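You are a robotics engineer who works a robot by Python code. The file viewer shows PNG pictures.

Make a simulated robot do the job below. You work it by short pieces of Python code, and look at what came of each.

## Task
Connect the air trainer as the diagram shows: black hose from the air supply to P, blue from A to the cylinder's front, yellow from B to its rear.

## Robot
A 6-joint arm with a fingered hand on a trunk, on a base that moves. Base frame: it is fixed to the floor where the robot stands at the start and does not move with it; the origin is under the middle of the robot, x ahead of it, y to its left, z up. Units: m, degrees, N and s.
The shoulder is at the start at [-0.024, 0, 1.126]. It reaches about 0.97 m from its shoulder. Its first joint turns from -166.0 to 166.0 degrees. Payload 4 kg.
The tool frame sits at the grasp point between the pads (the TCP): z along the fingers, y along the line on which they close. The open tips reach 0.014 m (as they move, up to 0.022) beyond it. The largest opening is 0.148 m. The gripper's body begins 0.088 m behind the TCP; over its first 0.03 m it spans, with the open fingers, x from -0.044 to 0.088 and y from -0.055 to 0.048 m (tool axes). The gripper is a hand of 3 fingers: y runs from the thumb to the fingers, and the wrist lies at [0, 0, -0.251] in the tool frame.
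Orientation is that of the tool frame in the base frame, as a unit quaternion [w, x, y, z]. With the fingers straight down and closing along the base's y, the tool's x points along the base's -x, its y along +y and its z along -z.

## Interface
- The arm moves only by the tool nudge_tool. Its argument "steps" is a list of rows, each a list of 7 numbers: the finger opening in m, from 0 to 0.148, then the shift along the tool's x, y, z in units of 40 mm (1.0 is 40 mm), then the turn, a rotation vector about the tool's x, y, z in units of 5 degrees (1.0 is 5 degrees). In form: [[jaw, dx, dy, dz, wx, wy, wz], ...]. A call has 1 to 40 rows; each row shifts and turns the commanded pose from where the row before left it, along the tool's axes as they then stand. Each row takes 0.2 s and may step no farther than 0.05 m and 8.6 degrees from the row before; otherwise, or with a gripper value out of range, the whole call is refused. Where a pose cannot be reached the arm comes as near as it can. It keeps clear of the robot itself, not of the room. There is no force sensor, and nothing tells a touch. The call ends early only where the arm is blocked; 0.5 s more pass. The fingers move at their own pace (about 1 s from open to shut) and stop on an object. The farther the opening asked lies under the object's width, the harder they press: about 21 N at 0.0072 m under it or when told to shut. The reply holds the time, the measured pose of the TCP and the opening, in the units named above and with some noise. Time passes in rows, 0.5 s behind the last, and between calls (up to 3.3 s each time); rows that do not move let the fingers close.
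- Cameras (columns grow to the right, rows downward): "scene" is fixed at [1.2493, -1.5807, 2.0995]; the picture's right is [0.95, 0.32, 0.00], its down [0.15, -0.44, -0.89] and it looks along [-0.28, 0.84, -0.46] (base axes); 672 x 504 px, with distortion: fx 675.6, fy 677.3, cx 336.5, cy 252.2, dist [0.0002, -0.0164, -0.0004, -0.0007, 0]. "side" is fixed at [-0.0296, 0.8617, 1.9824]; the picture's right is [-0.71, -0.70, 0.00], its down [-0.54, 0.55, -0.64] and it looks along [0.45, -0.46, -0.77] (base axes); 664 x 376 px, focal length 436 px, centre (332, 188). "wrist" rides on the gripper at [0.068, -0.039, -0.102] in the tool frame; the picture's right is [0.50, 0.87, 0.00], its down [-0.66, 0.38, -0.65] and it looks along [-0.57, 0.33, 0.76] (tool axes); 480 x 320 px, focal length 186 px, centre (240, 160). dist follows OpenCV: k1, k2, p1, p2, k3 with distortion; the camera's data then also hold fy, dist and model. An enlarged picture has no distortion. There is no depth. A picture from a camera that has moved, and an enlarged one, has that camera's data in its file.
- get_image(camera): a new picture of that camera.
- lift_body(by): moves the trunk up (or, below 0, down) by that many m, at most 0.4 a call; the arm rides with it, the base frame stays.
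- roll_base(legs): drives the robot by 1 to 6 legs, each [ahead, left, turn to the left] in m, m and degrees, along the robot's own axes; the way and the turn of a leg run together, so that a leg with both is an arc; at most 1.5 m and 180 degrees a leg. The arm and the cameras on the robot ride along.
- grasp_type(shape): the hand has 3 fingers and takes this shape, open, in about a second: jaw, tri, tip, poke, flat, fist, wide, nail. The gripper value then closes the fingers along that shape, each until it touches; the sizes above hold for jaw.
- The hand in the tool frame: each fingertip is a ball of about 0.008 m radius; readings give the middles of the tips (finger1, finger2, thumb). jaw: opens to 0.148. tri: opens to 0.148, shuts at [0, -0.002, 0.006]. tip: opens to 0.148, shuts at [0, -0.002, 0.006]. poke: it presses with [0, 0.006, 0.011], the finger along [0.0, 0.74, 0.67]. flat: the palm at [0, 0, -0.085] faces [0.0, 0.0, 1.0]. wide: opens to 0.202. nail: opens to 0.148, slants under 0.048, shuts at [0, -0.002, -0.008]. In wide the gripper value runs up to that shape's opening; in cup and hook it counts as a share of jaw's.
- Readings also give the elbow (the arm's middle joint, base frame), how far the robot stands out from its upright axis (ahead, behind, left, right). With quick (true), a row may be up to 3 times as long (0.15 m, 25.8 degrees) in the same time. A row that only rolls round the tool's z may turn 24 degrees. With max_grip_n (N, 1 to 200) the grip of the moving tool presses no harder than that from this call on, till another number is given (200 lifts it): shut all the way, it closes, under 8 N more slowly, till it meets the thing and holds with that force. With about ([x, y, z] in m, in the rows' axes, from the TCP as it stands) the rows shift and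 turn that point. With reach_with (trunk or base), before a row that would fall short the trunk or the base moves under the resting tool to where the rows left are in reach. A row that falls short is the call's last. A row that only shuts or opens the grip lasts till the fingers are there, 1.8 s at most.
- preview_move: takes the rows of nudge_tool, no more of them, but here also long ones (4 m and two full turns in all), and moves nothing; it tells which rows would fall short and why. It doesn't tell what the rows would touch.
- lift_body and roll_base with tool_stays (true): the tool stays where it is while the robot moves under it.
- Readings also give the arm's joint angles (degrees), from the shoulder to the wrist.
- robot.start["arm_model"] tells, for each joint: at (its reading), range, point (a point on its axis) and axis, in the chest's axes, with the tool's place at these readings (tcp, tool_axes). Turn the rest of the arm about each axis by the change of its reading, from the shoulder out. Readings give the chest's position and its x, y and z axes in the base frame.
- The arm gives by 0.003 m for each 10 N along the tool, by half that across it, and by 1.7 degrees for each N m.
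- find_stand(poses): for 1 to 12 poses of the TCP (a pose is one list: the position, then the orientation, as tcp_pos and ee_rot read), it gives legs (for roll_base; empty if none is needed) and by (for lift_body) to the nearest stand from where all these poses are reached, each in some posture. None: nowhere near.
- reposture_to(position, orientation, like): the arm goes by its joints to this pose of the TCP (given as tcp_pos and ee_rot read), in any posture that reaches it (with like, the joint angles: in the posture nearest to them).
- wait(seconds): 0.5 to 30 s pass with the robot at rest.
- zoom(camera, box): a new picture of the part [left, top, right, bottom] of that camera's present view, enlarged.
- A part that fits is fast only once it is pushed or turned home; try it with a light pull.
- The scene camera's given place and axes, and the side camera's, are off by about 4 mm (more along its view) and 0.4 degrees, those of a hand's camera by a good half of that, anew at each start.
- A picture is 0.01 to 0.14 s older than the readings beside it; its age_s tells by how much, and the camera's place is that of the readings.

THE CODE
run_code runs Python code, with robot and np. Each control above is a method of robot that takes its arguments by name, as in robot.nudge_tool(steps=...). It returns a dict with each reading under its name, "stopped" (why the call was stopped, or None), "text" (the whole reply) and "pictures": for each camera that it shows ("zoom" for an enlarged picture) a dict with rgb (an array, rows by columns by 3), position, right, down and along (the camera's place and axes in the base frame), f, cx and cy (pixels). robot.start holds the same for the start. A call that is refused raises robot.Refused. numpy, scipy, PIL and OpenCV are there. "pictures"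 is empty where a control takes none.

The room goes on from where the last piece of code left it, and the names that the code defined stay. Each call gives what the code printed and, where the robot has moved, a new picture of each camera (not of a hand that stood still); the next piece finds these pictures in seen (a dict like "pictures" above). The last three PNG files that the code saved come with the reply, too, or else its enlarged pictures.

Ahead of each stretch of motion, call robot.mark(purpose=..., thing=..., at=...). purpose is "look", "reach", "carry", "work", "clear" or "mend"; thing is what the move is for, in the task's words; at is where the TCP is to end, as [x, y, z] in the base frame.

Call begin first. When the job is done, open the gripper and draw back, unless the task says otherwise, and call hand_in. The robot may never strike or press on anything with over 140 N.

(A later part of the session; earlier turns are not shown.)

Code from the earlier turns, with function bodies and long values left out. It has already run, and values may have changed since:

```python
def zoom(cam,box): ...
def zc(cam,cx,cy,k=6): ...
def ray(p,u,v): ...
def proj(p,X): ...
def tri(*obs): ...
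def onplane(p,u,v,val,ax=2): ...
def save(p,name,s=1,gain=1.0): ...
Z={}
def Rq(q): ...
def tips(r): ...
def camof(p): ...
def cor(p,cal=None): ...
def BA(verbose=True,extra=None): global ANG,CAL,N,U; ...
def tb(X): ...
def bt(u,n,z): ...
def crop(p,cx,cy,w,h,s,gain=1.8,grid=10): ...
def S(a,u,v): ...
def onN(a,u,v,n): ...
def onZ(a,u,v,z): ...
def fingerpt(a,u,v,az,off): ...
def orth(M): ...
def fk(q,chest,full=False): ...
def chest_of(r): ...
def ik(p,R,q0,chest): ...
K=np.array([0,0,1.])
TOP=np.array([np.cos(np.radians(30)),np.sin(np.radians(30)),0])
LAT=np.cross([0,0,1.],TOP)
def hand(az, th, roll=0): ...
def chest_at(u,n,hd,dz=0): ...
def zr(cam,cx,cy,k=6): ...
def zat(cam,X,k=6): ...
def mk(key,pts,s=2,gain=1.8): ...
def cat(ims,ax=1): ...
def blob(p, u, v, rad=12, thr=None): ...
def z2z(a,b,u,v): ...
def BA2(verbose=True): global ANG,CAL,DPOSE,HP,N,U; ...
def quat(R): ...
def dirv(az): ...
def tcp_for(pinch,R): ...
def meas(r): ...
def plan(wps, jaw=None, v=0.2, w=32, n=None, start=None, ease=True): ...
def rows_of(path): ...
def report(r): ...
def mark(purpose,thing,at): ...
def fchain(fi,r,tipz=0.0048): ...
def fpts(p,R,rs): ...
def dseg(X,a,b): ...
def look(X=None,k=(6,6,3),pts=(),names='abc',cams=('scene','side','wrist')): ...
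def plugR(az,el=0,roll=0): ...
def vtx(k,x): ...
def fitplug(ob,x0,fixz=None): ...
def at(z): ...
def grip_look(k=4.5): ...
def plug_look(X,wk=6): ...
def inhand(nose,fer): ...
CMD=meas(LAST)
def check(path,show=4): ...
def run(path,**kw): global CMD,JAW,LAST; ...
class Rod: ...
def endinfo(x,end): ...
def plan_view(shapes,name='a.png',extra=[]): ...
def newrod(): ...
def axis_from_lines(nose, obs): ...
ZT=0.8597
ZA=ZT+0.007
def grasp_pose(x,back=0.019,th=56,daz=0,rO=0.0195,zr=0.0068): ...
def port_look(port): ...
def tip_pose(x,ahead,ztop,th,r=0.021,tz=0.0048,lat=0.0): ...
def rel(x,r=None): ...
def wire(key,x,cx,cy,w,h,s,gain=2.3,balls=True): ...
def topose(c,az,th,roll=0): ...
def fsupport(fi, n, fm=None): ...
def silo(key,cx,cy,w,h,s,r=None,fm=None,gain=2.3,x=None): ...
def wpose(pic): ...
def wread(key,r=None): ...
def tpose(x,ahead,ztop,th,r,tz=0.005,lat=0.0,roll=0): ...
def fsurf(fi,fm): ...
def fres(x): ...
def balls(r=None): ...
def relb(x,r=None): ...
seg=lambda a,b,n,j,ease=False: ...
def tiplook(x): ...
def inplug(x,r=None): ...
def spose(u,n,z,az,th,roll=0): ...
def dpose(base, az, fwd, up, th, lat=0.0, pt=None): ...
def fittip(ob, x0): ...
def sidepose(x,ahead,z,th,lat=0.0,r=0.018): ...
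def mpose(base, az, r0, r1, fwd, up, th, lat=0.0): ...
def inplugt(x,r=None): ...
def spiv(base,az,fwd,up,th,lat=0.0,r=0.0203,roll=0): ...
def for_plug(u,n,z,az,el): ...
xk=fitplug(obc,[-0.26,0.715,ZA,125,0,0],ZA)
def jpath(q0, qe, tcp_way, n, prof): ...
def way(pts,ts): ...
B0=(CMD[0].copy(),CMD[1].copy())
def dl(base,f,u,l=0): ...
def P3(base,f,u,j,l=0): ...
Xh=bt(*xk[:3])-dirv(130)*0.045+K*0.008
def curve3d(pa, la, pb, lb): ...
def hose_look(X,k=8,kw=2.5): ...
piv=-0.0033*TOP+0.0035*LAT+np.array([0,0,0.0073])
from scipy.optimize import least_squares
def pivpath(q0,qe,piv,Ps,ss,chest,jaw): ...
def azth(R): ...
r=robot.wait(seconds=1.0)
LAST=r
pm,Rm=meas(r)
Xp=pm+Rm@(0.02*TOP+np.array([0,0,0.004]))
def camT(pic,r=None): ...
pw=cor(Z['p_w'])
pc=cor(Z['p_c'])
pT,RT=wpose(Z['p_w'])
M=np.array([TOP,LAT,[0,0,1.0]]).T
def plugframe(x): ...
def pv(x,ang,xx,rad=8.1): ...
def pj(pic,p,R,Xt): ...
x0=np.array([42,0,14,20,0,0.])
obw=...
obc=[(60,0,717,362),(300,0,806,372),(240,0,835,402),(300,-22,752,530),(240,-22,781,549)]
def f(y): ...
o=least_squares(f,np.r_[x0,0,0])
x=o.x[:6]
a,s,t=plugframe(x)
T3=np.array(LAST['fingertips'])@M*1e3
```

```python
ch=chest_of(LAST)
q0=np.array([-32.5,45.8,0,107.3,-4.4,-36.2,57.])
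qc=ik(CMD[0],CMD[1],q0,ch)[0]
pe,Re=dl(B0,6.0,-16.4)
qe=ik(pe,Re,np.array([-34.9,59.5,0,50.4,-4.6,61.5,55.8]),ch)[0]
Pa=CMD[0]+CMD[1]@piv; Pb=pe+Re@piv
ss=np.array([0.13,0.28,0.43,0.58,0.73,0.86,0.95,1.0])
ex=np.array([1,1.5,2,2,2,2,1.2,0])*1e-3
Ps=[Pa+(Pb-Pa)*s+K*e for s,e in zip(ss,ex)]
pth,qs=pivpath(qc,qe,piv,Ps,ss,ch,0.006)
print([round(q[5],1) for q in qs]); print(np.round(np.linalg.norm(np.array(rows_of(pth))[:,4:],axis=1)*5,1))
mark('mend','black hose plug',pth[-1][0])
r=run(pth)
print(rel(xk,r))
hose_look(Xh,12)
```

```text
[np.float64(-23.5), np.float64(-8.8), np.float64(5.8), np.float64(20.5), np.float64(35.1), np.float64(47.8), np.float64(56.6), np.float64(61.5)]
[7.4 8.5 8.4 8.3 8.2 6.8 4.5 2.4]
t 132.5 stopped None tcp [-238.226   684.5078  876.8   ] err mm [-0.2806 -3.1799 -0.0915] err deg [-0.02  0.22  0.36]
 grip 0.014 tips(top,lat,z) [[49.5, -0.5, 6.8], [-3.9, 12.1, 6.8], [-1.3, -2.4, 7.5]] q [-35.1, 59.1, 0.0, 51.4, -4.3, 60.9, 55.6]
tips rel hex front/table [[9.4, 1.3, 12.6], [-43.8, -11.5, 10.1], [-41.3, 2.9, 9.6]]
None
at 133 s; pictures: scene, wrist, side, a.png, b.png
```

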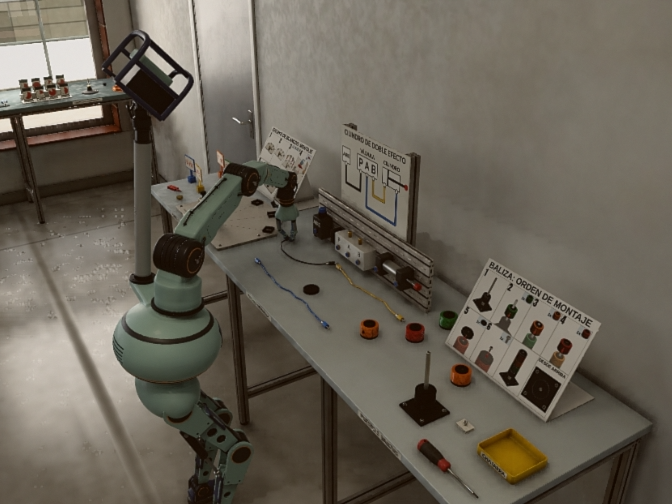

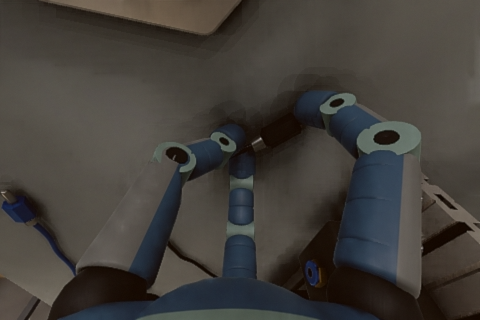

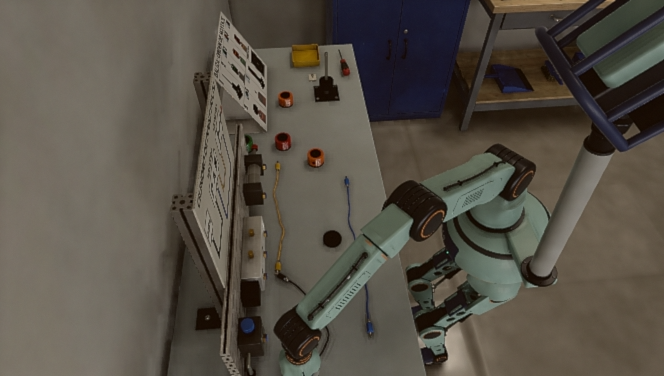

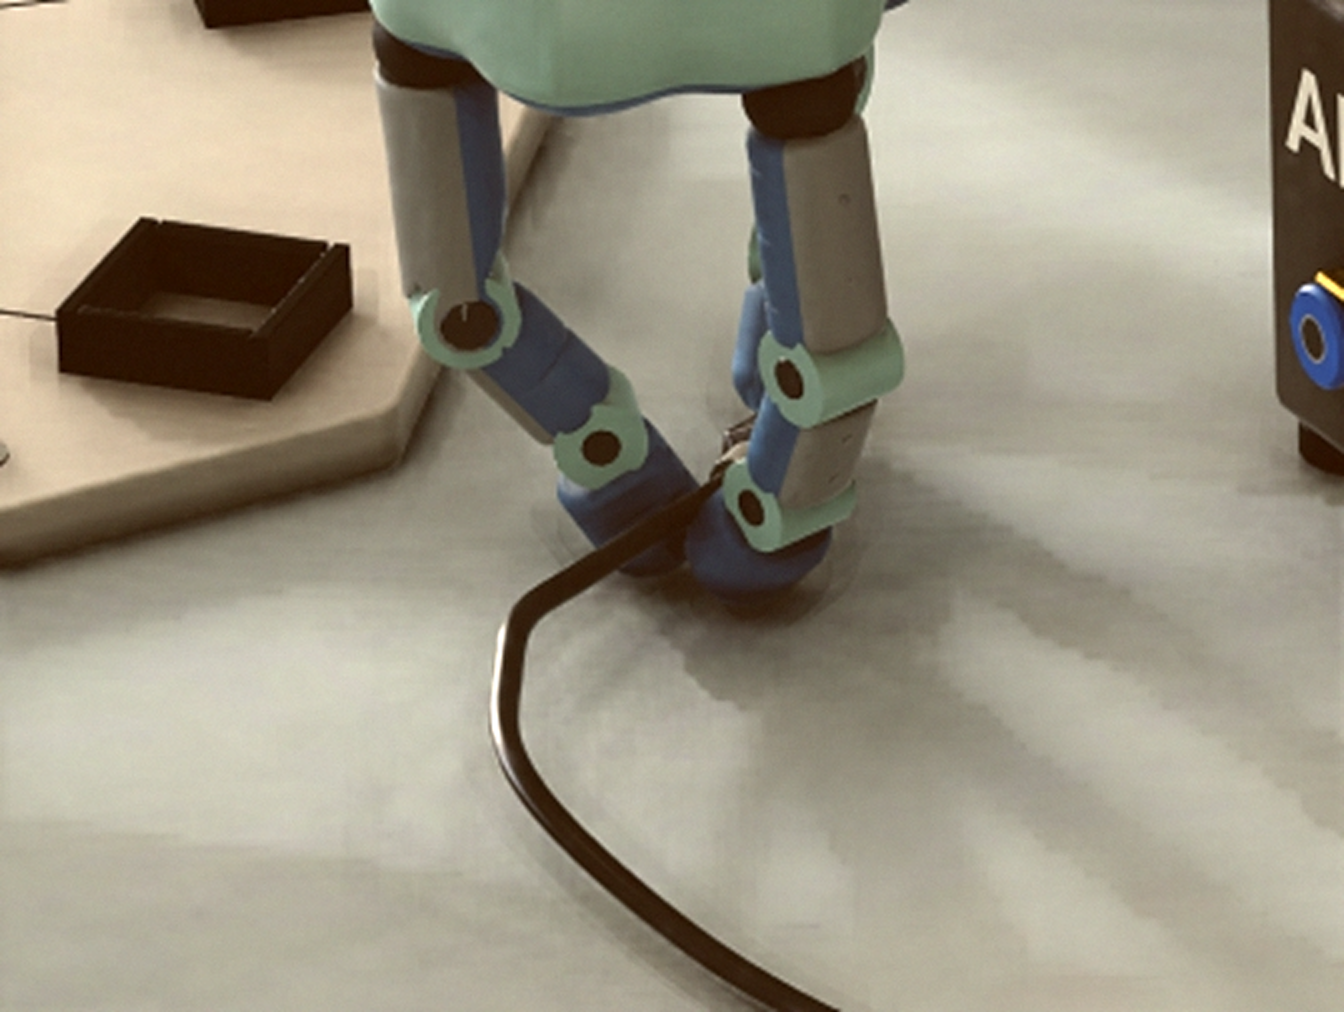

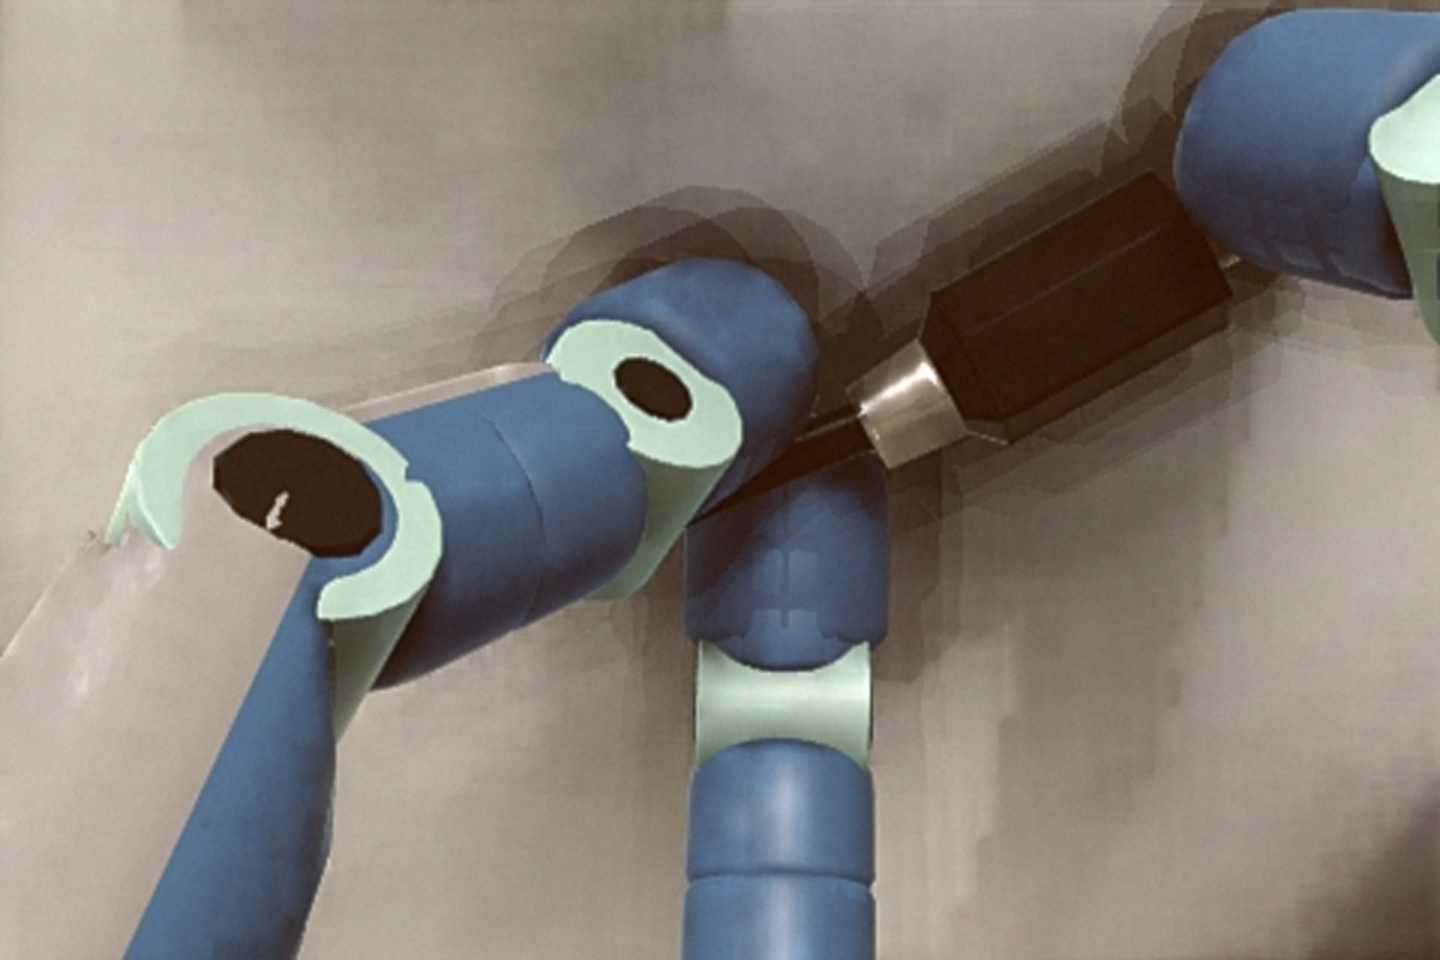

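```python
pm,Rm=meas(LAST)
Xp=pm+Rm@(0.028*TOP+np.array([0,0,0.008]))
Z['p_c']=zat('scene',Xp,22); Z['p_w']=zat('wrist',Xp,4.5)
save(Z['p_c'],'a.png',2,2.4); save(Z['p_w'],'b.png',3,3.0)
```

```text
at 133 s; pictures: a.png, b.png
```

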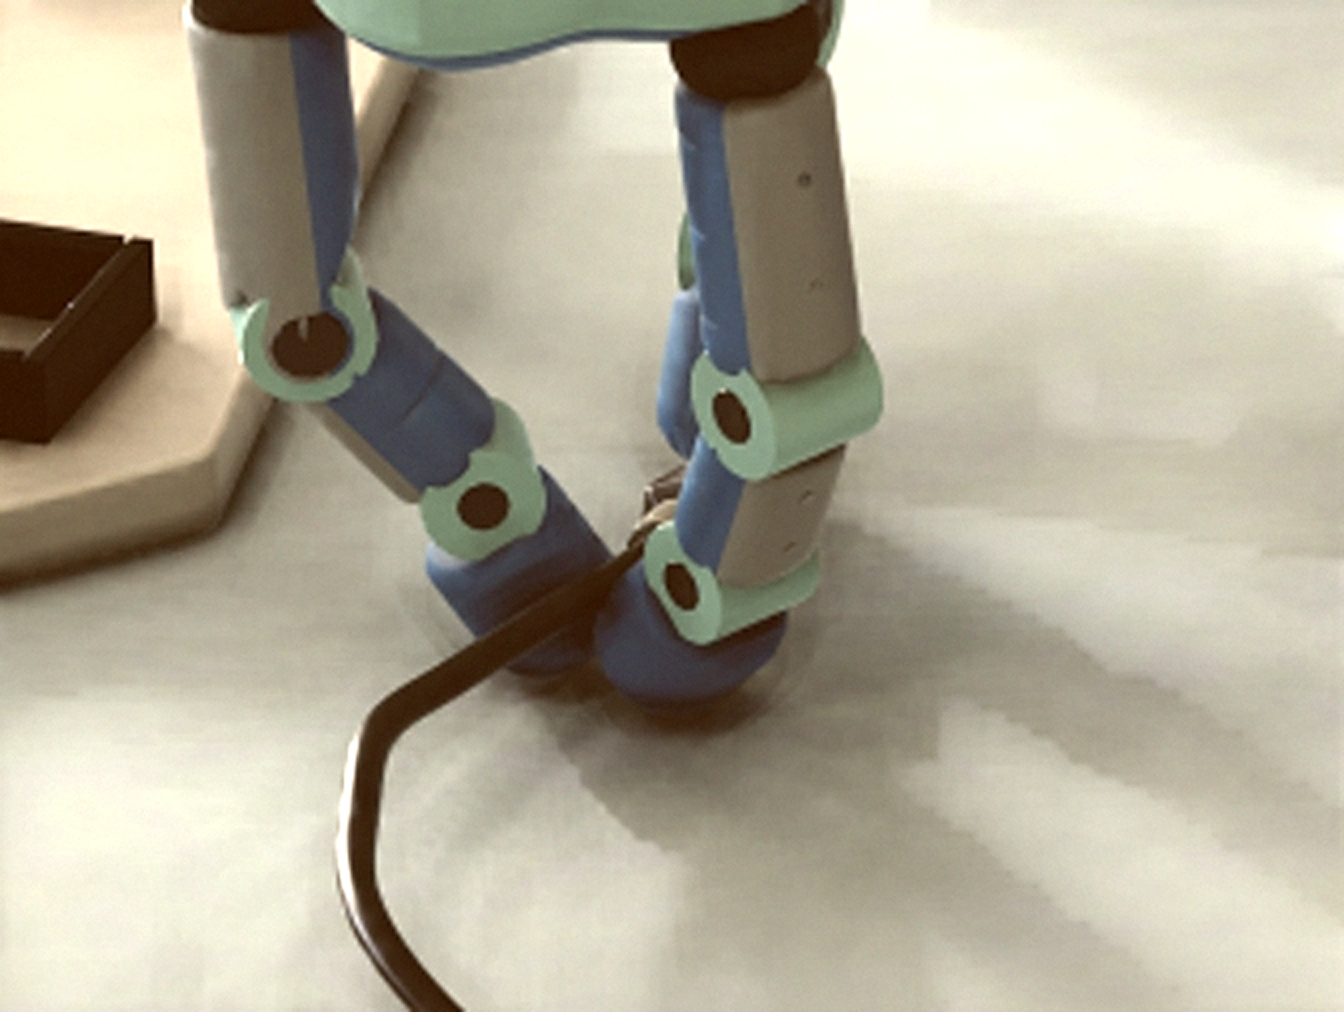

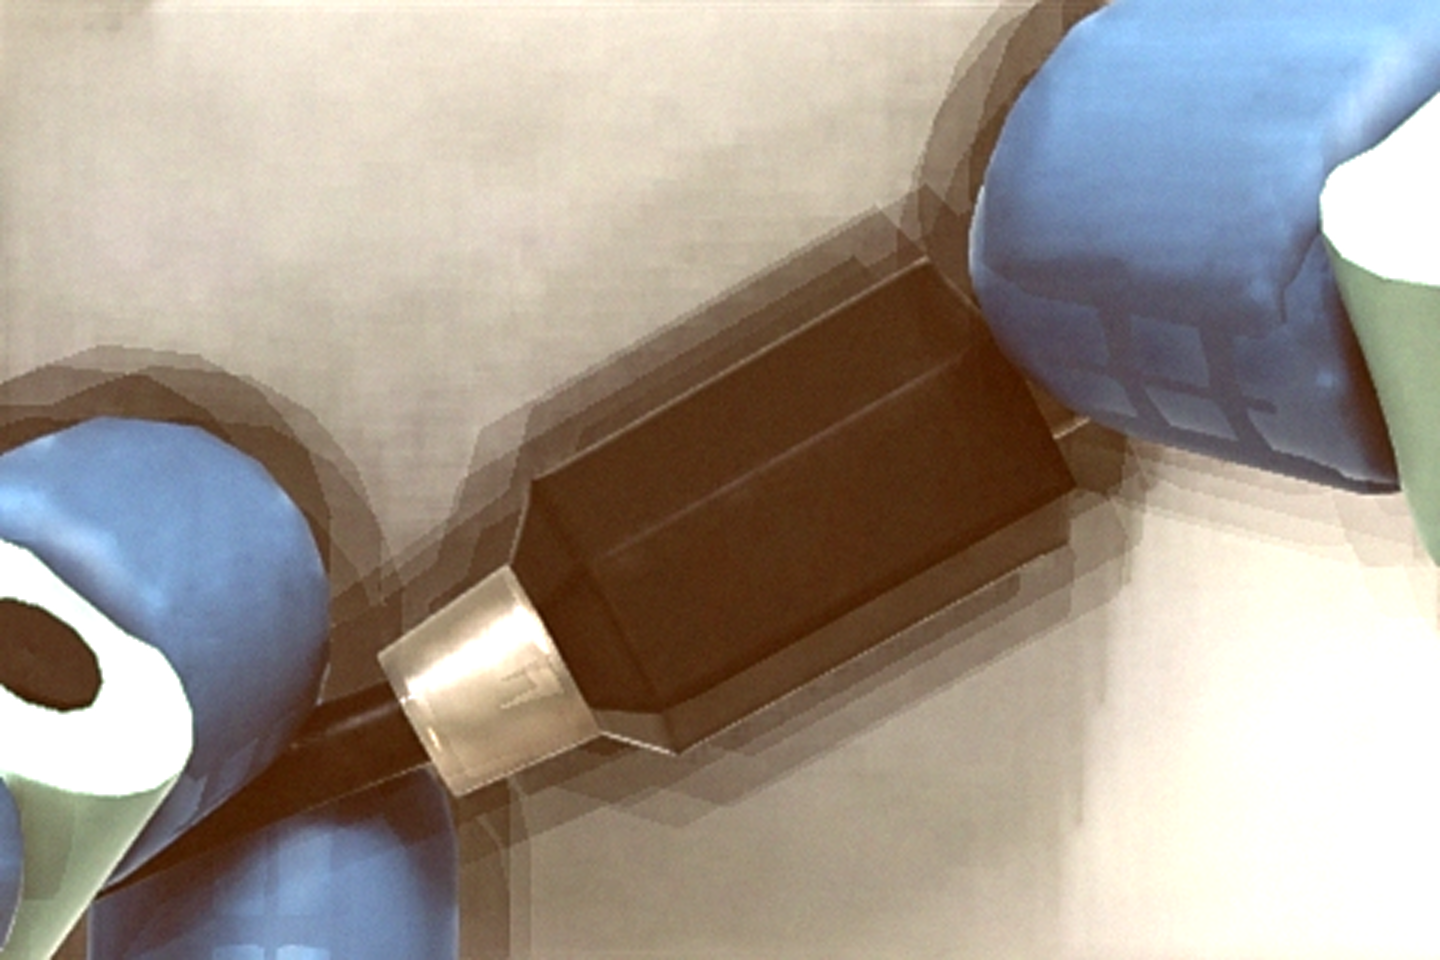

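```python
pw=cor(Z['p_w']); pT,RT=wpose(Z['p_w'])
def fitw(obw,ferr,x0,pw,pT,RT,sc=3):
    def f(x):
        e=[]
        for a,xx,u,v in obw: e+=list(pj(pw,pT,RT,pv(x,a,xx))*sc-(u,v))
        for xx,u,v in ferr: e+=list(pj(pw,pT,RT,pv(x,0,xx,0))*sc-(u,v))
        return np.array(e)
    o=least_squares(f,x0); return o.x,np.sqrt(np.mean(o.fun**2))
def tiprel(x,r=None):
    a,s,t=plugframe(x)
    for tp in np.array((r or LAST)['fingertips'])@M*1e3:
        d=tp-x[:3]; print('  tip rel plug',np.round([d@a,d@s,d@t],1))
obw=[(60,0,927,259),(300,0,1077,489),(240,0,1068,545),(60,-22,532,481),(0,-22,590,566),(300,-22,661,710),(240,-22,676,752)]
x,e=fitw(obw,[(-33,420,724)],np.array([39,7,14,18,3,30.]),pw,pT,RT); print(np.round(x,1),e); tiprel(x)
a,s,t=plugframe(x)
for xx in (15,0,-22,-33):
    Xw=pm+Rm@(M@((x[:3]+a*xx)*1e-3)); print(xx,np.round(x[:3]+a*xx,1),round((Xw[2]-ZT)*1e3,1))
```

```text
[40.2  6.6 11.  12.1  2.7 53.2] 1.7143093487946512
  tip rel plug [7.9 7.5 6. ]
  tip rel plug [-43.7  -7.6  -5.1]
  tip rel plug [-41.6   7.   -5.3]
15 [54.8  7.3 14.2] 5.4
0 [40.2  6.6 11. ] 7.9
-22 [18.7  5.6  6.4] 11.5
-33 [7.9 5.  4.1] 13.4
at 133 s; pictures: none, as the robot has not moved
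```

```python
B1=(CMD[0].copy(),CMD[1].copy())
pth=[P3(B1,0.5,0.5,0.085),P3(B1,1.0,1.5,0.085),P3(B1,1.0,6,0.085,-1),P3(B1,-1,11,0.085,-4),P3(B1,-2,13,0.085,-6)]
mark('mend','black hose plug',pth[-1][0])
r=run(pth)
print(rel(xk,r))
pm,Rm=meas(LAST)
Xp=pm+Rm@(0.028*TOP+np.array([0,0,0.022]))
Z['p_c']=zat('scene',Xp,16); Z['p_w']=zat('wrist',Xp,4)
save(Z['p_c'],'a.png',2,2.4); save(Z['p_w'],'b.png',3,3.0)
```

```text
t 134.5 stopped None tcp [-232.541   685.3392  891.8   ] err mm [-0.4775 -4.6731  1.9085] err deg [-0.02  0.22  0.36]
 grip 0.0851 tips(top,lat,z) [[50.5, -0.7, 5.9], [-25.9, 43.8, 6.0], [-25.6, -44.5, 5.5]] q [-34.7, 57.2, 0.0, 52.7, -4.3, 61.3, 55.2]
tips rel hex front/table [[7.4, -3.4, 28.5], [-68.6, -48.3, 24.8], [-68.9, 40.0, 25.6]]
None
at 135 s; pictures: scene, wrist, side, a.png, b.png
```

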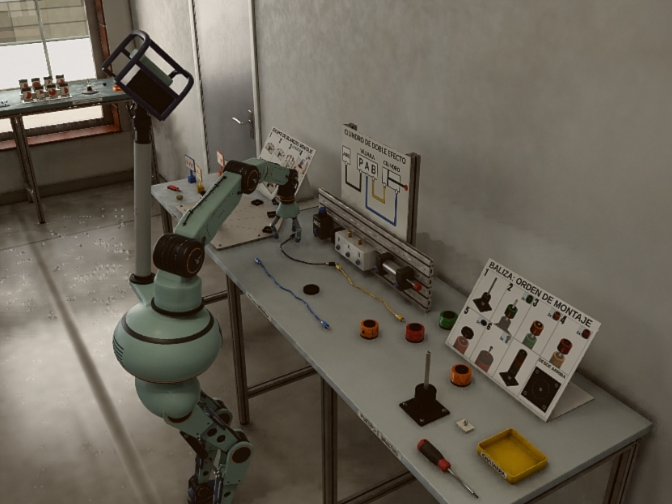

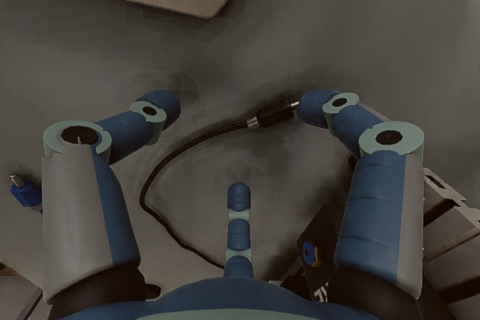

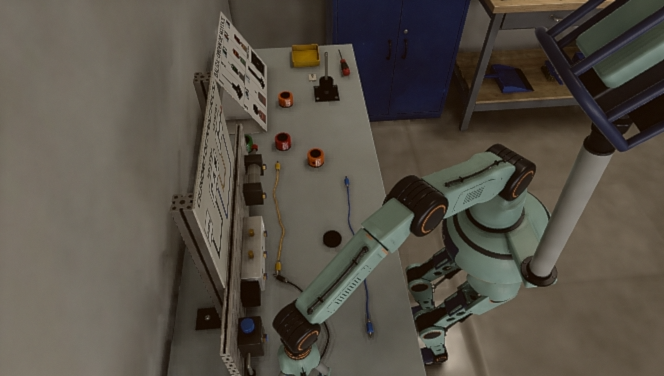

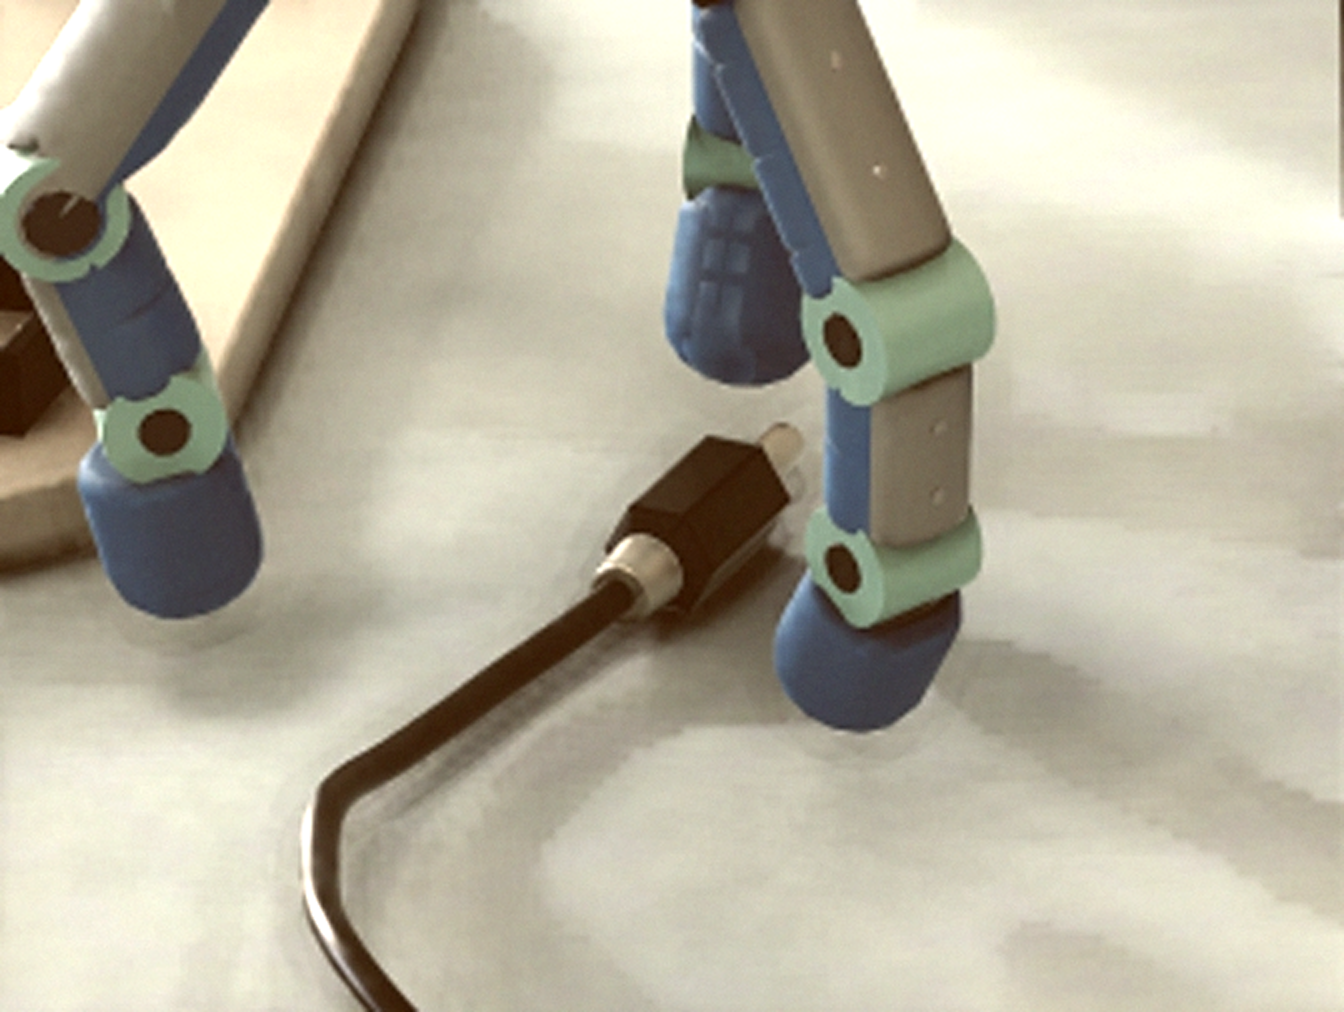

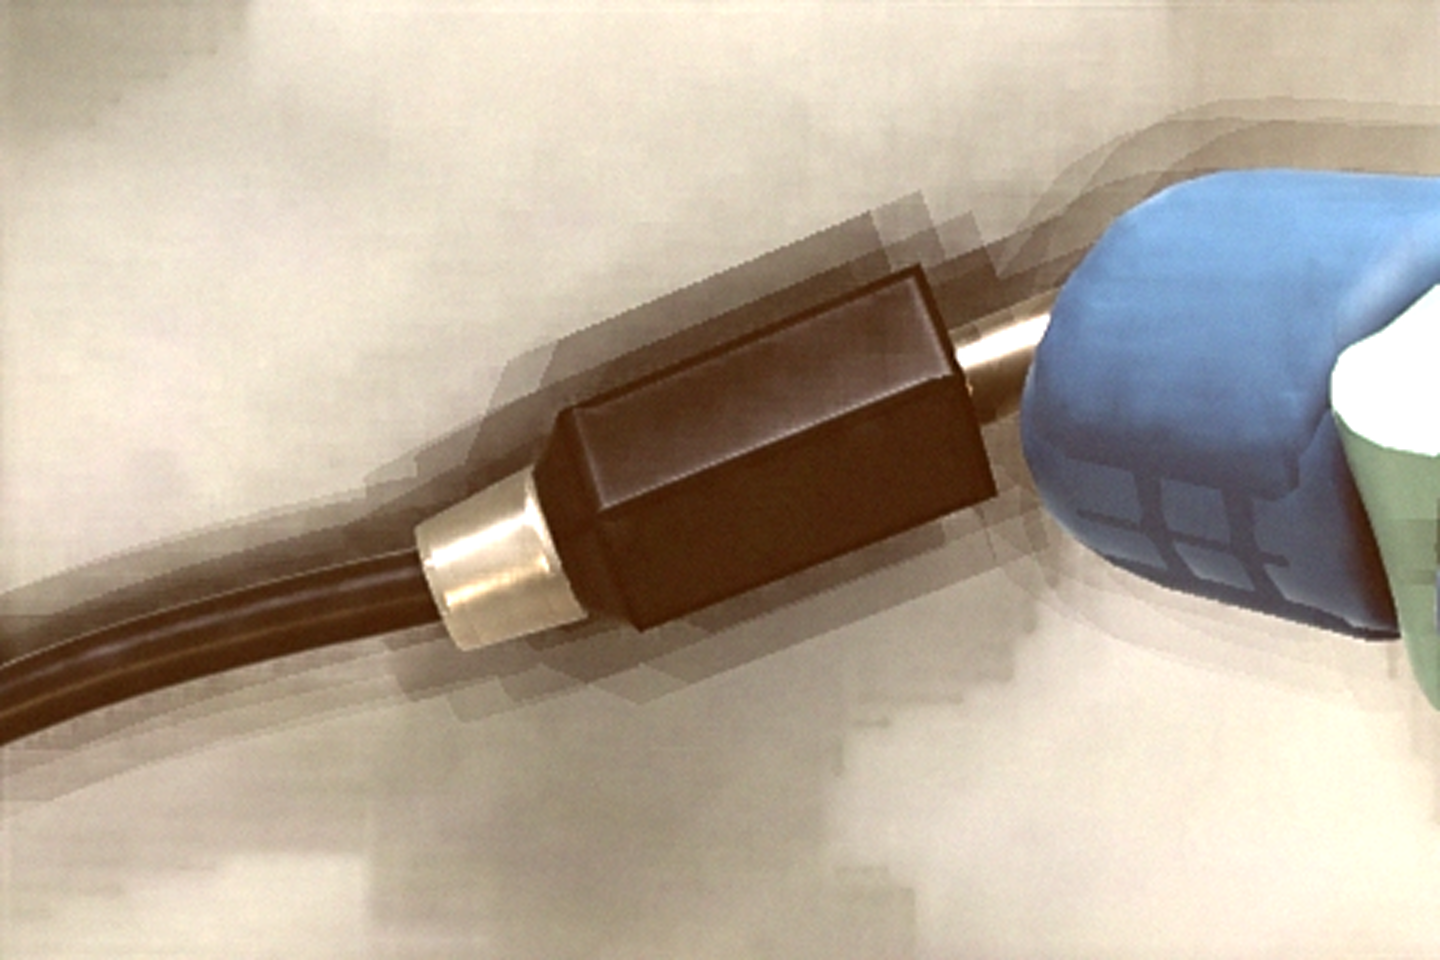

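```python
pw=cor(Z['p_w']); pT,RT=wpose(Z['p_w'])
obw=[(90,0,919,264),(30,0,955,378),(-30,0,997,495),(90,-22,565,408),(30,-22,602,513),(-30,-22,641,631)]
x,e=fitw(obw,[(-33,440,588)],np.array([42,0,26,0,5,0.]),pw,pT,RT); print(np.round(x,1),e); tiprel(x)
a,s,t=plugframe(x)
for xx in (15,0,-22,-33):
    Xw=pm+Rm@(M@((x[:3]+a*xx)*1e-3)); print(xx,np.round(x[:3]+a*xx,1),np.round(tb(Xw),4),round((Xw[2]-ZT)*1e3,1))
Xh=bt(*xk[:3])-dirv(125)*0.07+K*0.004
hose_look(Xh,8,2)
```

```text
[41.   3.2 26.8  2.9  7.3  2.4] 3.1713353661995063
  tip rel plug [ 8.   5.1 21.3]
  tip rel plug [-62.1 -48.8  17.7]
  tip rel plug [-73.   38.8  17.7]
15 [55.8  5.1 27.6] [-0.2659  0.7319  0.8668] 7.1
0 [41.   3.2 26.8] [-0.2576  0.7193  0.8669] 7.2
-22 [19.2  0.4 25.7] [-0.2455  0.701   0.867 ] 7.3
-33 [ 8.3 -1.  25.2] [-0.2395  0.6918  0.8671] 7.4
at 135 s; pictures: a.png, b.png
```

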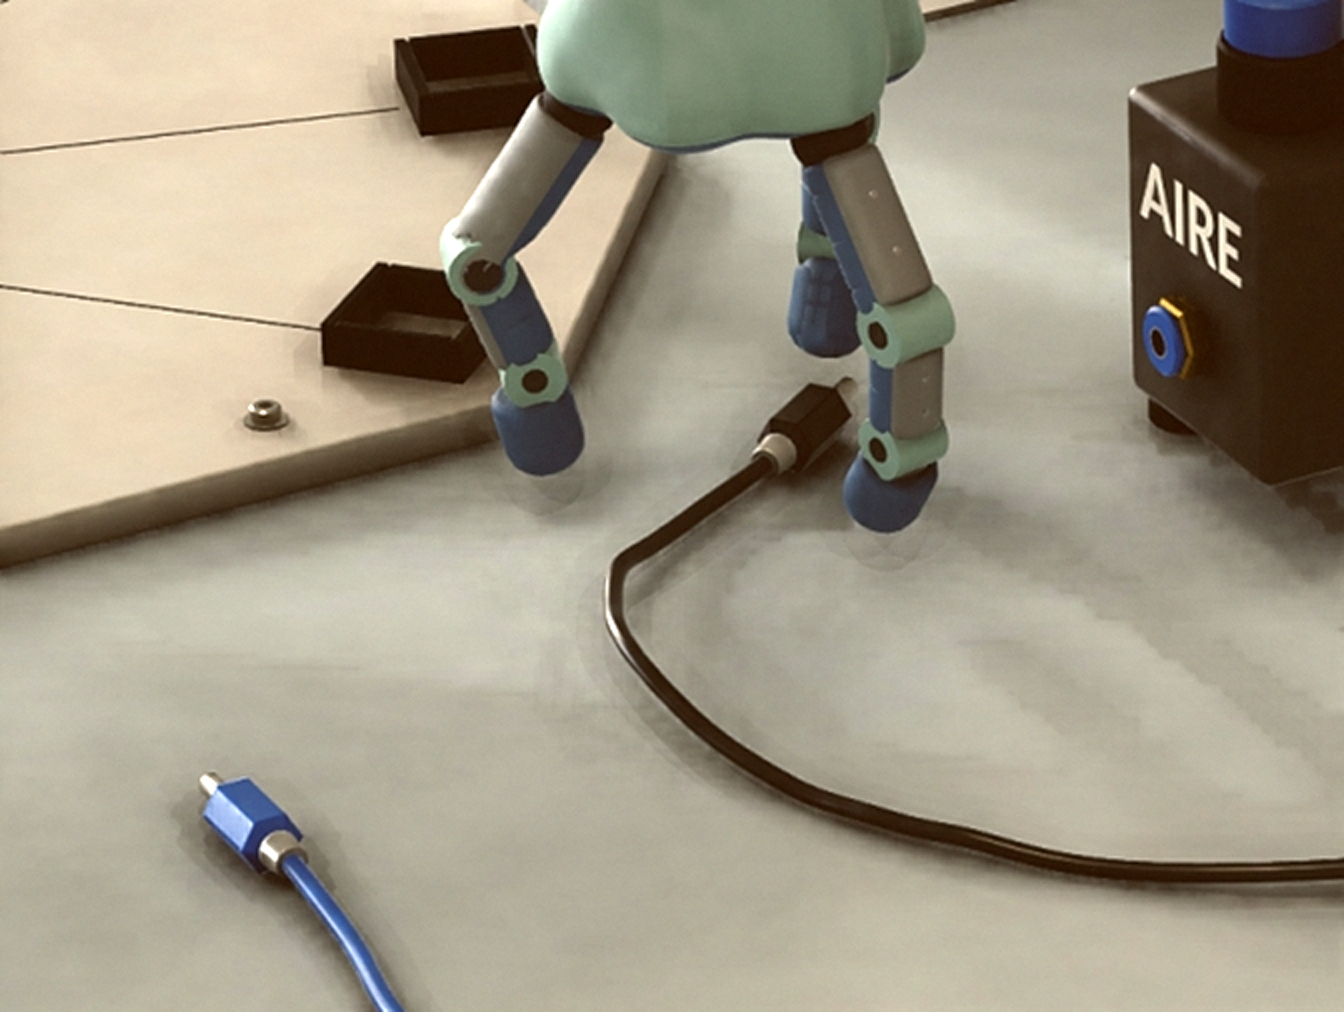

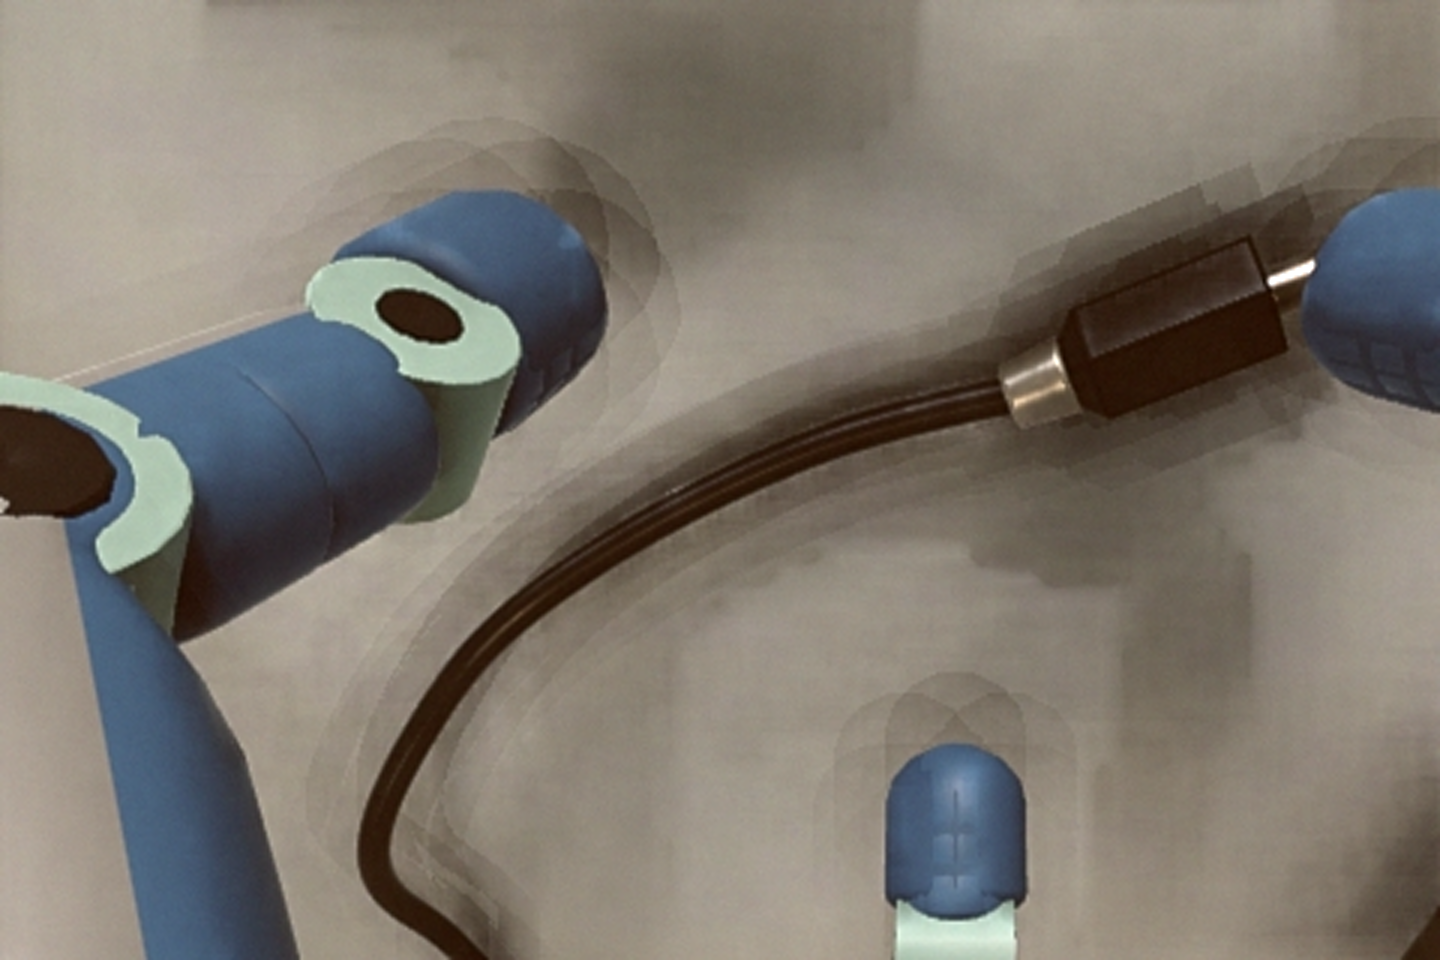

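```python
lw=np.array([(1003,397),(900,415),(800,450),(700,497),(600,553),(520,612),(450,690),(400,770),(374,850)])/3
lc=np.array([(772,457),(762,464),(720,495),(680,526),(650,548),(627,562),(616,582),(614,615),(624,648),(660,697)])/2
res=curve3d(cor(Z['h_w']),lw,cor(Z['h_c']),lc)
Xk=pm+Rm@(M@(x[:3]*1e-3)); ak=Rm@(M@a); azk=np.degrees(np.arctan2(ak@N,ak@U)); print(tb(Xk),azk)
for e,X in res:
    d=X-Xk; print(round(e*1e3,2), np.round([d@dirv(azk)*1e3,d@dirv(azk+90)*1e3,(X[2]-ZT)*1e3],1))
```

```text
[-0.2576  0.7193  0.8669] 123.39730874320655
0.0 [-32.6  -0.2   7.4]
0.08 [-45.9   2.    6. ]
0.01 [-60.    2.6   6. ]
0.01 [-75.2   2.1   7. ]
0.01 [-91.2   0.9   9.1]
0.01 [-105.    -1.4   12.1]
0.0 [-121.    -7.8   14.5]
0.0 [-134.8  -15.6   18. ]
0.03 [-138.1  -19.6   28.7]
at 135 s; pictures: none, as the robot has not moved
```

```python
ERR=-0.0007*U-0.0028*N
def toppose(Xk,azk,ahead,h,azh,th,r,lat=0.0,tz=0.0055,err=None):
    """commanded pose that puts the top tip ahead/lat (mm) of the hex front at commanded height h (mm)"""
    R=hand(azh,th); T=Xk+dirv(azk)*ahead*1e-3+dirv(azk+90)*lat*1e-3; T=T.copy(); T[2]=ZT+h*1e-3
    return (T-R@(r*TOP+np.array([0,0,tz]))-(ERR if err is None else err),R)
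J=0.092; rr=0.0535
pth=[]
for ah,h,azh,lt in [(8.2,25.5,126,2.0),(8.3,22.5,122.5,0.3),(8.5,19.5,121.5,0),(9.7,17.2,121.5,0),(10.9,15.1,121.5,0),(12.0,13.4,121.5,0)]:
    p,R=toppose(Xk,azk,ah,h,azh,2.5,rr,lt); pth.append((p,R,J))
print(np.round(rows_of(pth),2))
mark('mend','black hose plug',pth[-1][0])
r=run(pth)
xk=np.r_[tb(Xk)[:2],ZA,azk,0,0]
print(rel(xk,r))
Xh=Xk-dirv(azk)*0.04+K*0.008
hose_look(Xh,10,2.5)
```

```text
[[ 0.09 -0.06 -0.13  0.03 -0.03 -0.02  0.87]
 [ 0.09  0.02 -0.03  0.08 -0.03 -0.02  0.7 ]
 [ 0.09  0.01 -0.01  0.08 -0.01 -0.    0.2 ]
 [ 0.09  0.02  0.01  0.06  0.    0.    0.  ]
 [ 0.09  0.02  0.01  0.05  0.    0.    0.  ]
 [ 0.09  0.02  0.01  0.04  0.    0.    0.  ]]
t 136.2 stopped None tcp [-237.2273  684.5589  876.1   ] err mm [-1.7347 -1.816  -0.1611] err deg [0.01 0.4  0.32]
 grip 0.092 tips(top,lat,z) [[54.3, -0.4, 5.6], [-27.0, 46.5, 6.9], [-27.1, -48.0, 6.3]] q [-35.1, 58.3, 0.0, 52.8, -4.9, 59.9, 64.7]
tips rel hex front/table [[14.2, 1.0, 13.4], [-68.1, -43.6, 8.0], [-65.7, 50.8, 9.1]]
None
at 137 s; pictures: scene, wrist, side, a.png, b.png
```

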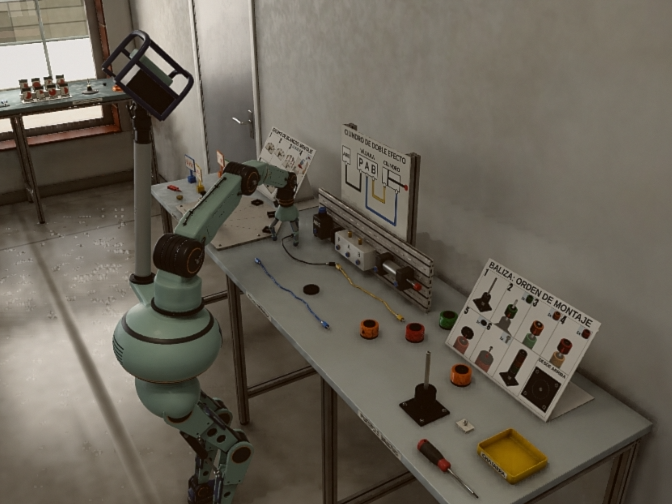

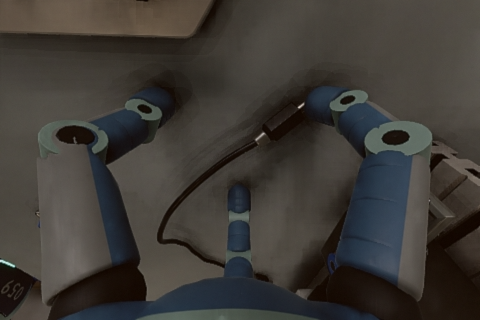

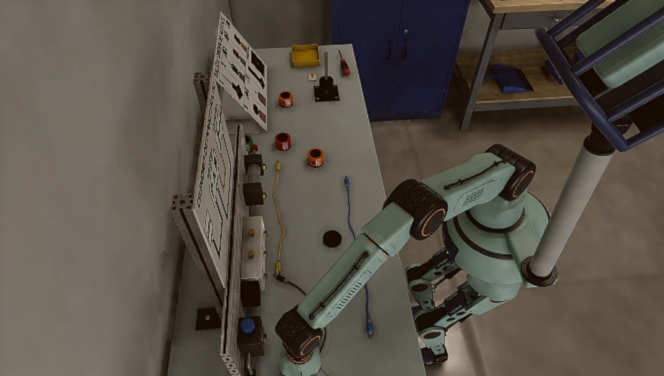

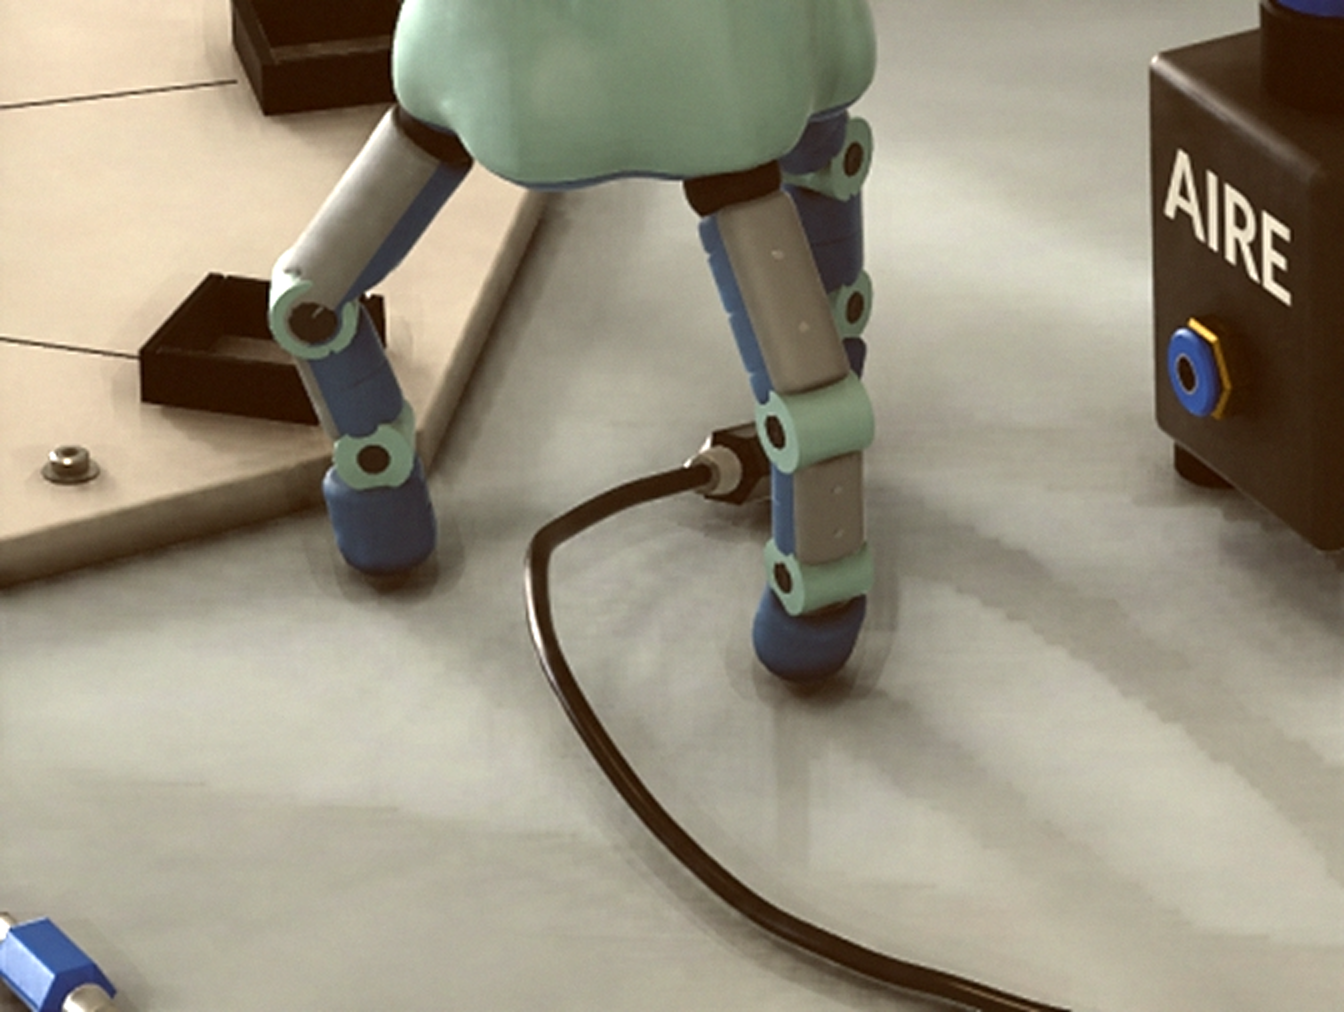

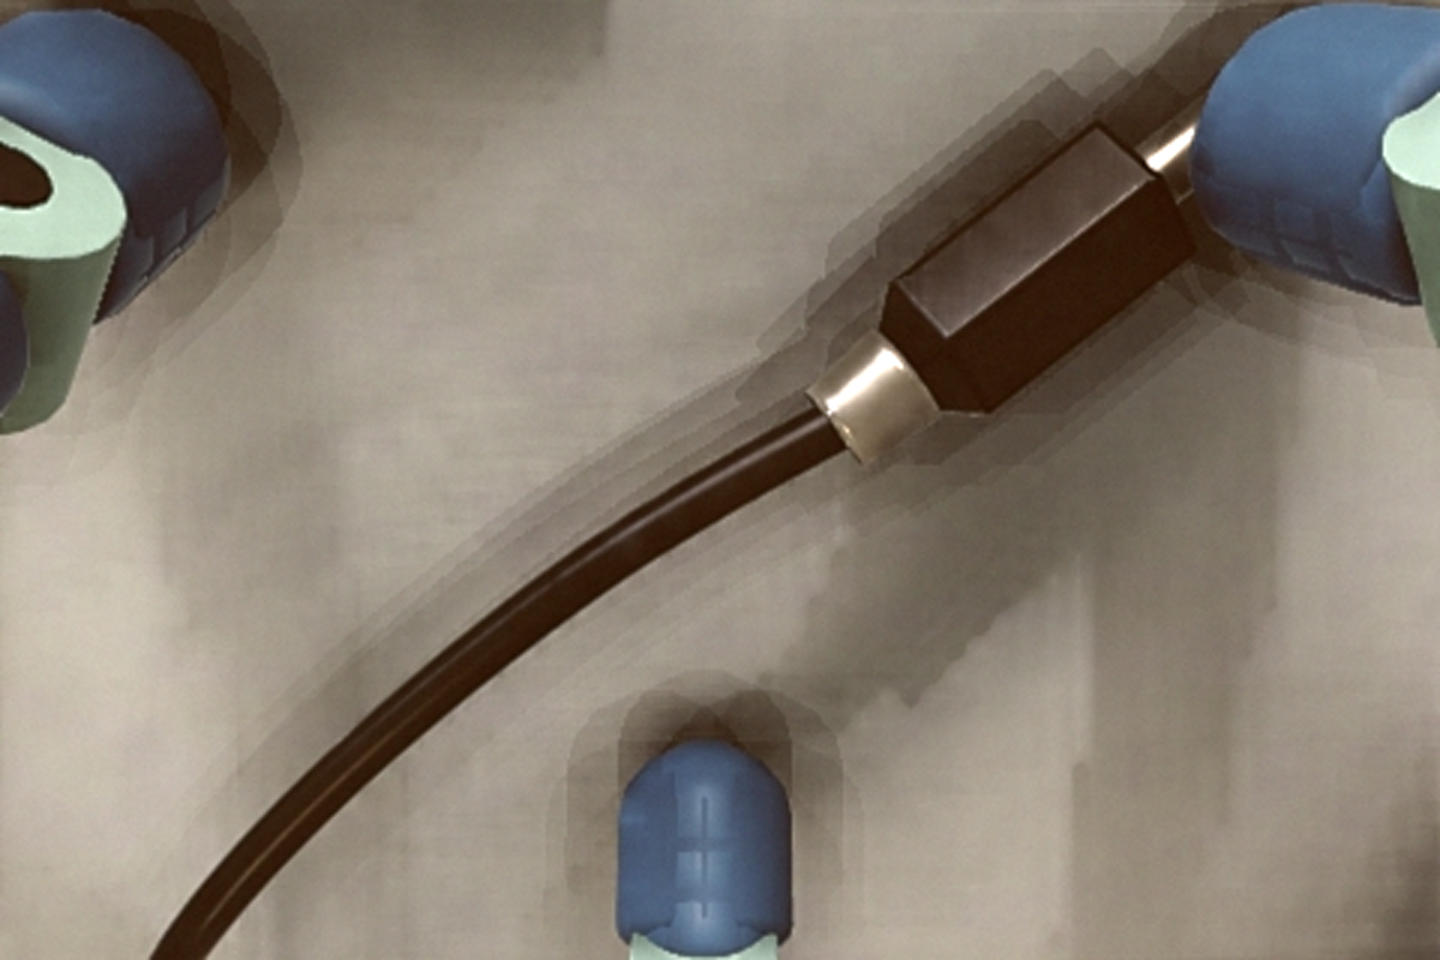

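```python
pm,Rm=meas(LAST)
lw=np.array([(833,425),(740,475),(640,535),(540,605),(440,685),(340,778),(250,868)])/3
lc=np.array([(712,474),(700,476),(660,484),(620,497),(580,516),(553,535),(540,555),(537,600),(548,650)])/2
res=curve3d(cor(Z['h_w']),lw,cor(Z['h_c']),lc)
for e,X in res:
    print(round(e*1e3,2), np.round((X-pm)@Rm@M*1e3,1), round((X[2]-ZT)*1e3,1))
```

```text
0.02 [12.2  1.4  0.6] 16.3
0.04 [ 3.4  0.2 -2.2] 18.8
0.04 [-6.5 -0.4 -5.2] 21.3
0.06 [-17.1  -0.1  -8.5] 24.1
0.01 [-28.7   1.1 -11.8] 26.9
0.01 [-41.5   3.6 -15.7] 30.1
0.02 [-54.6   7.  -18.9] 32.6
at 137 s; pictures: none, as the robot has not moved
```

```python
p1,R1=toppose(Xk,azk,11.8,13.5,121.5,1.0,rr,0)
mark('reach','black hose plug',p1)
r=run([(p1,R1,0.092),(p1,R1,0.007)])
print(rel(xk,r))
hose_look(Xh,12,2.5)
```

```text
t 142.3 stopped None tcp [-236.8432  684.0979  877.2   ] err mm [-1.4079 -2.1962 -0.5655] err deg [-0.12  0.24  0.47]
 grip 0.0302 tips(top,lat,z) [[48.5, -0.6, 5.6], [-6.7, 11.5, 5.8], [-6.7, -11.6, 5.1]] q [-35.1, 60.0, 0.0, 49.2, -4.7, 63.7, 64.5]
tips rel hex front/table [[7.7, 1.5, 12.8], [-47.8, -9.3, 11.5], [-47.2, 13.8, 12.3]]
None
at 144 s; pictures: scene, wrist, side, a.png, b.png
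```

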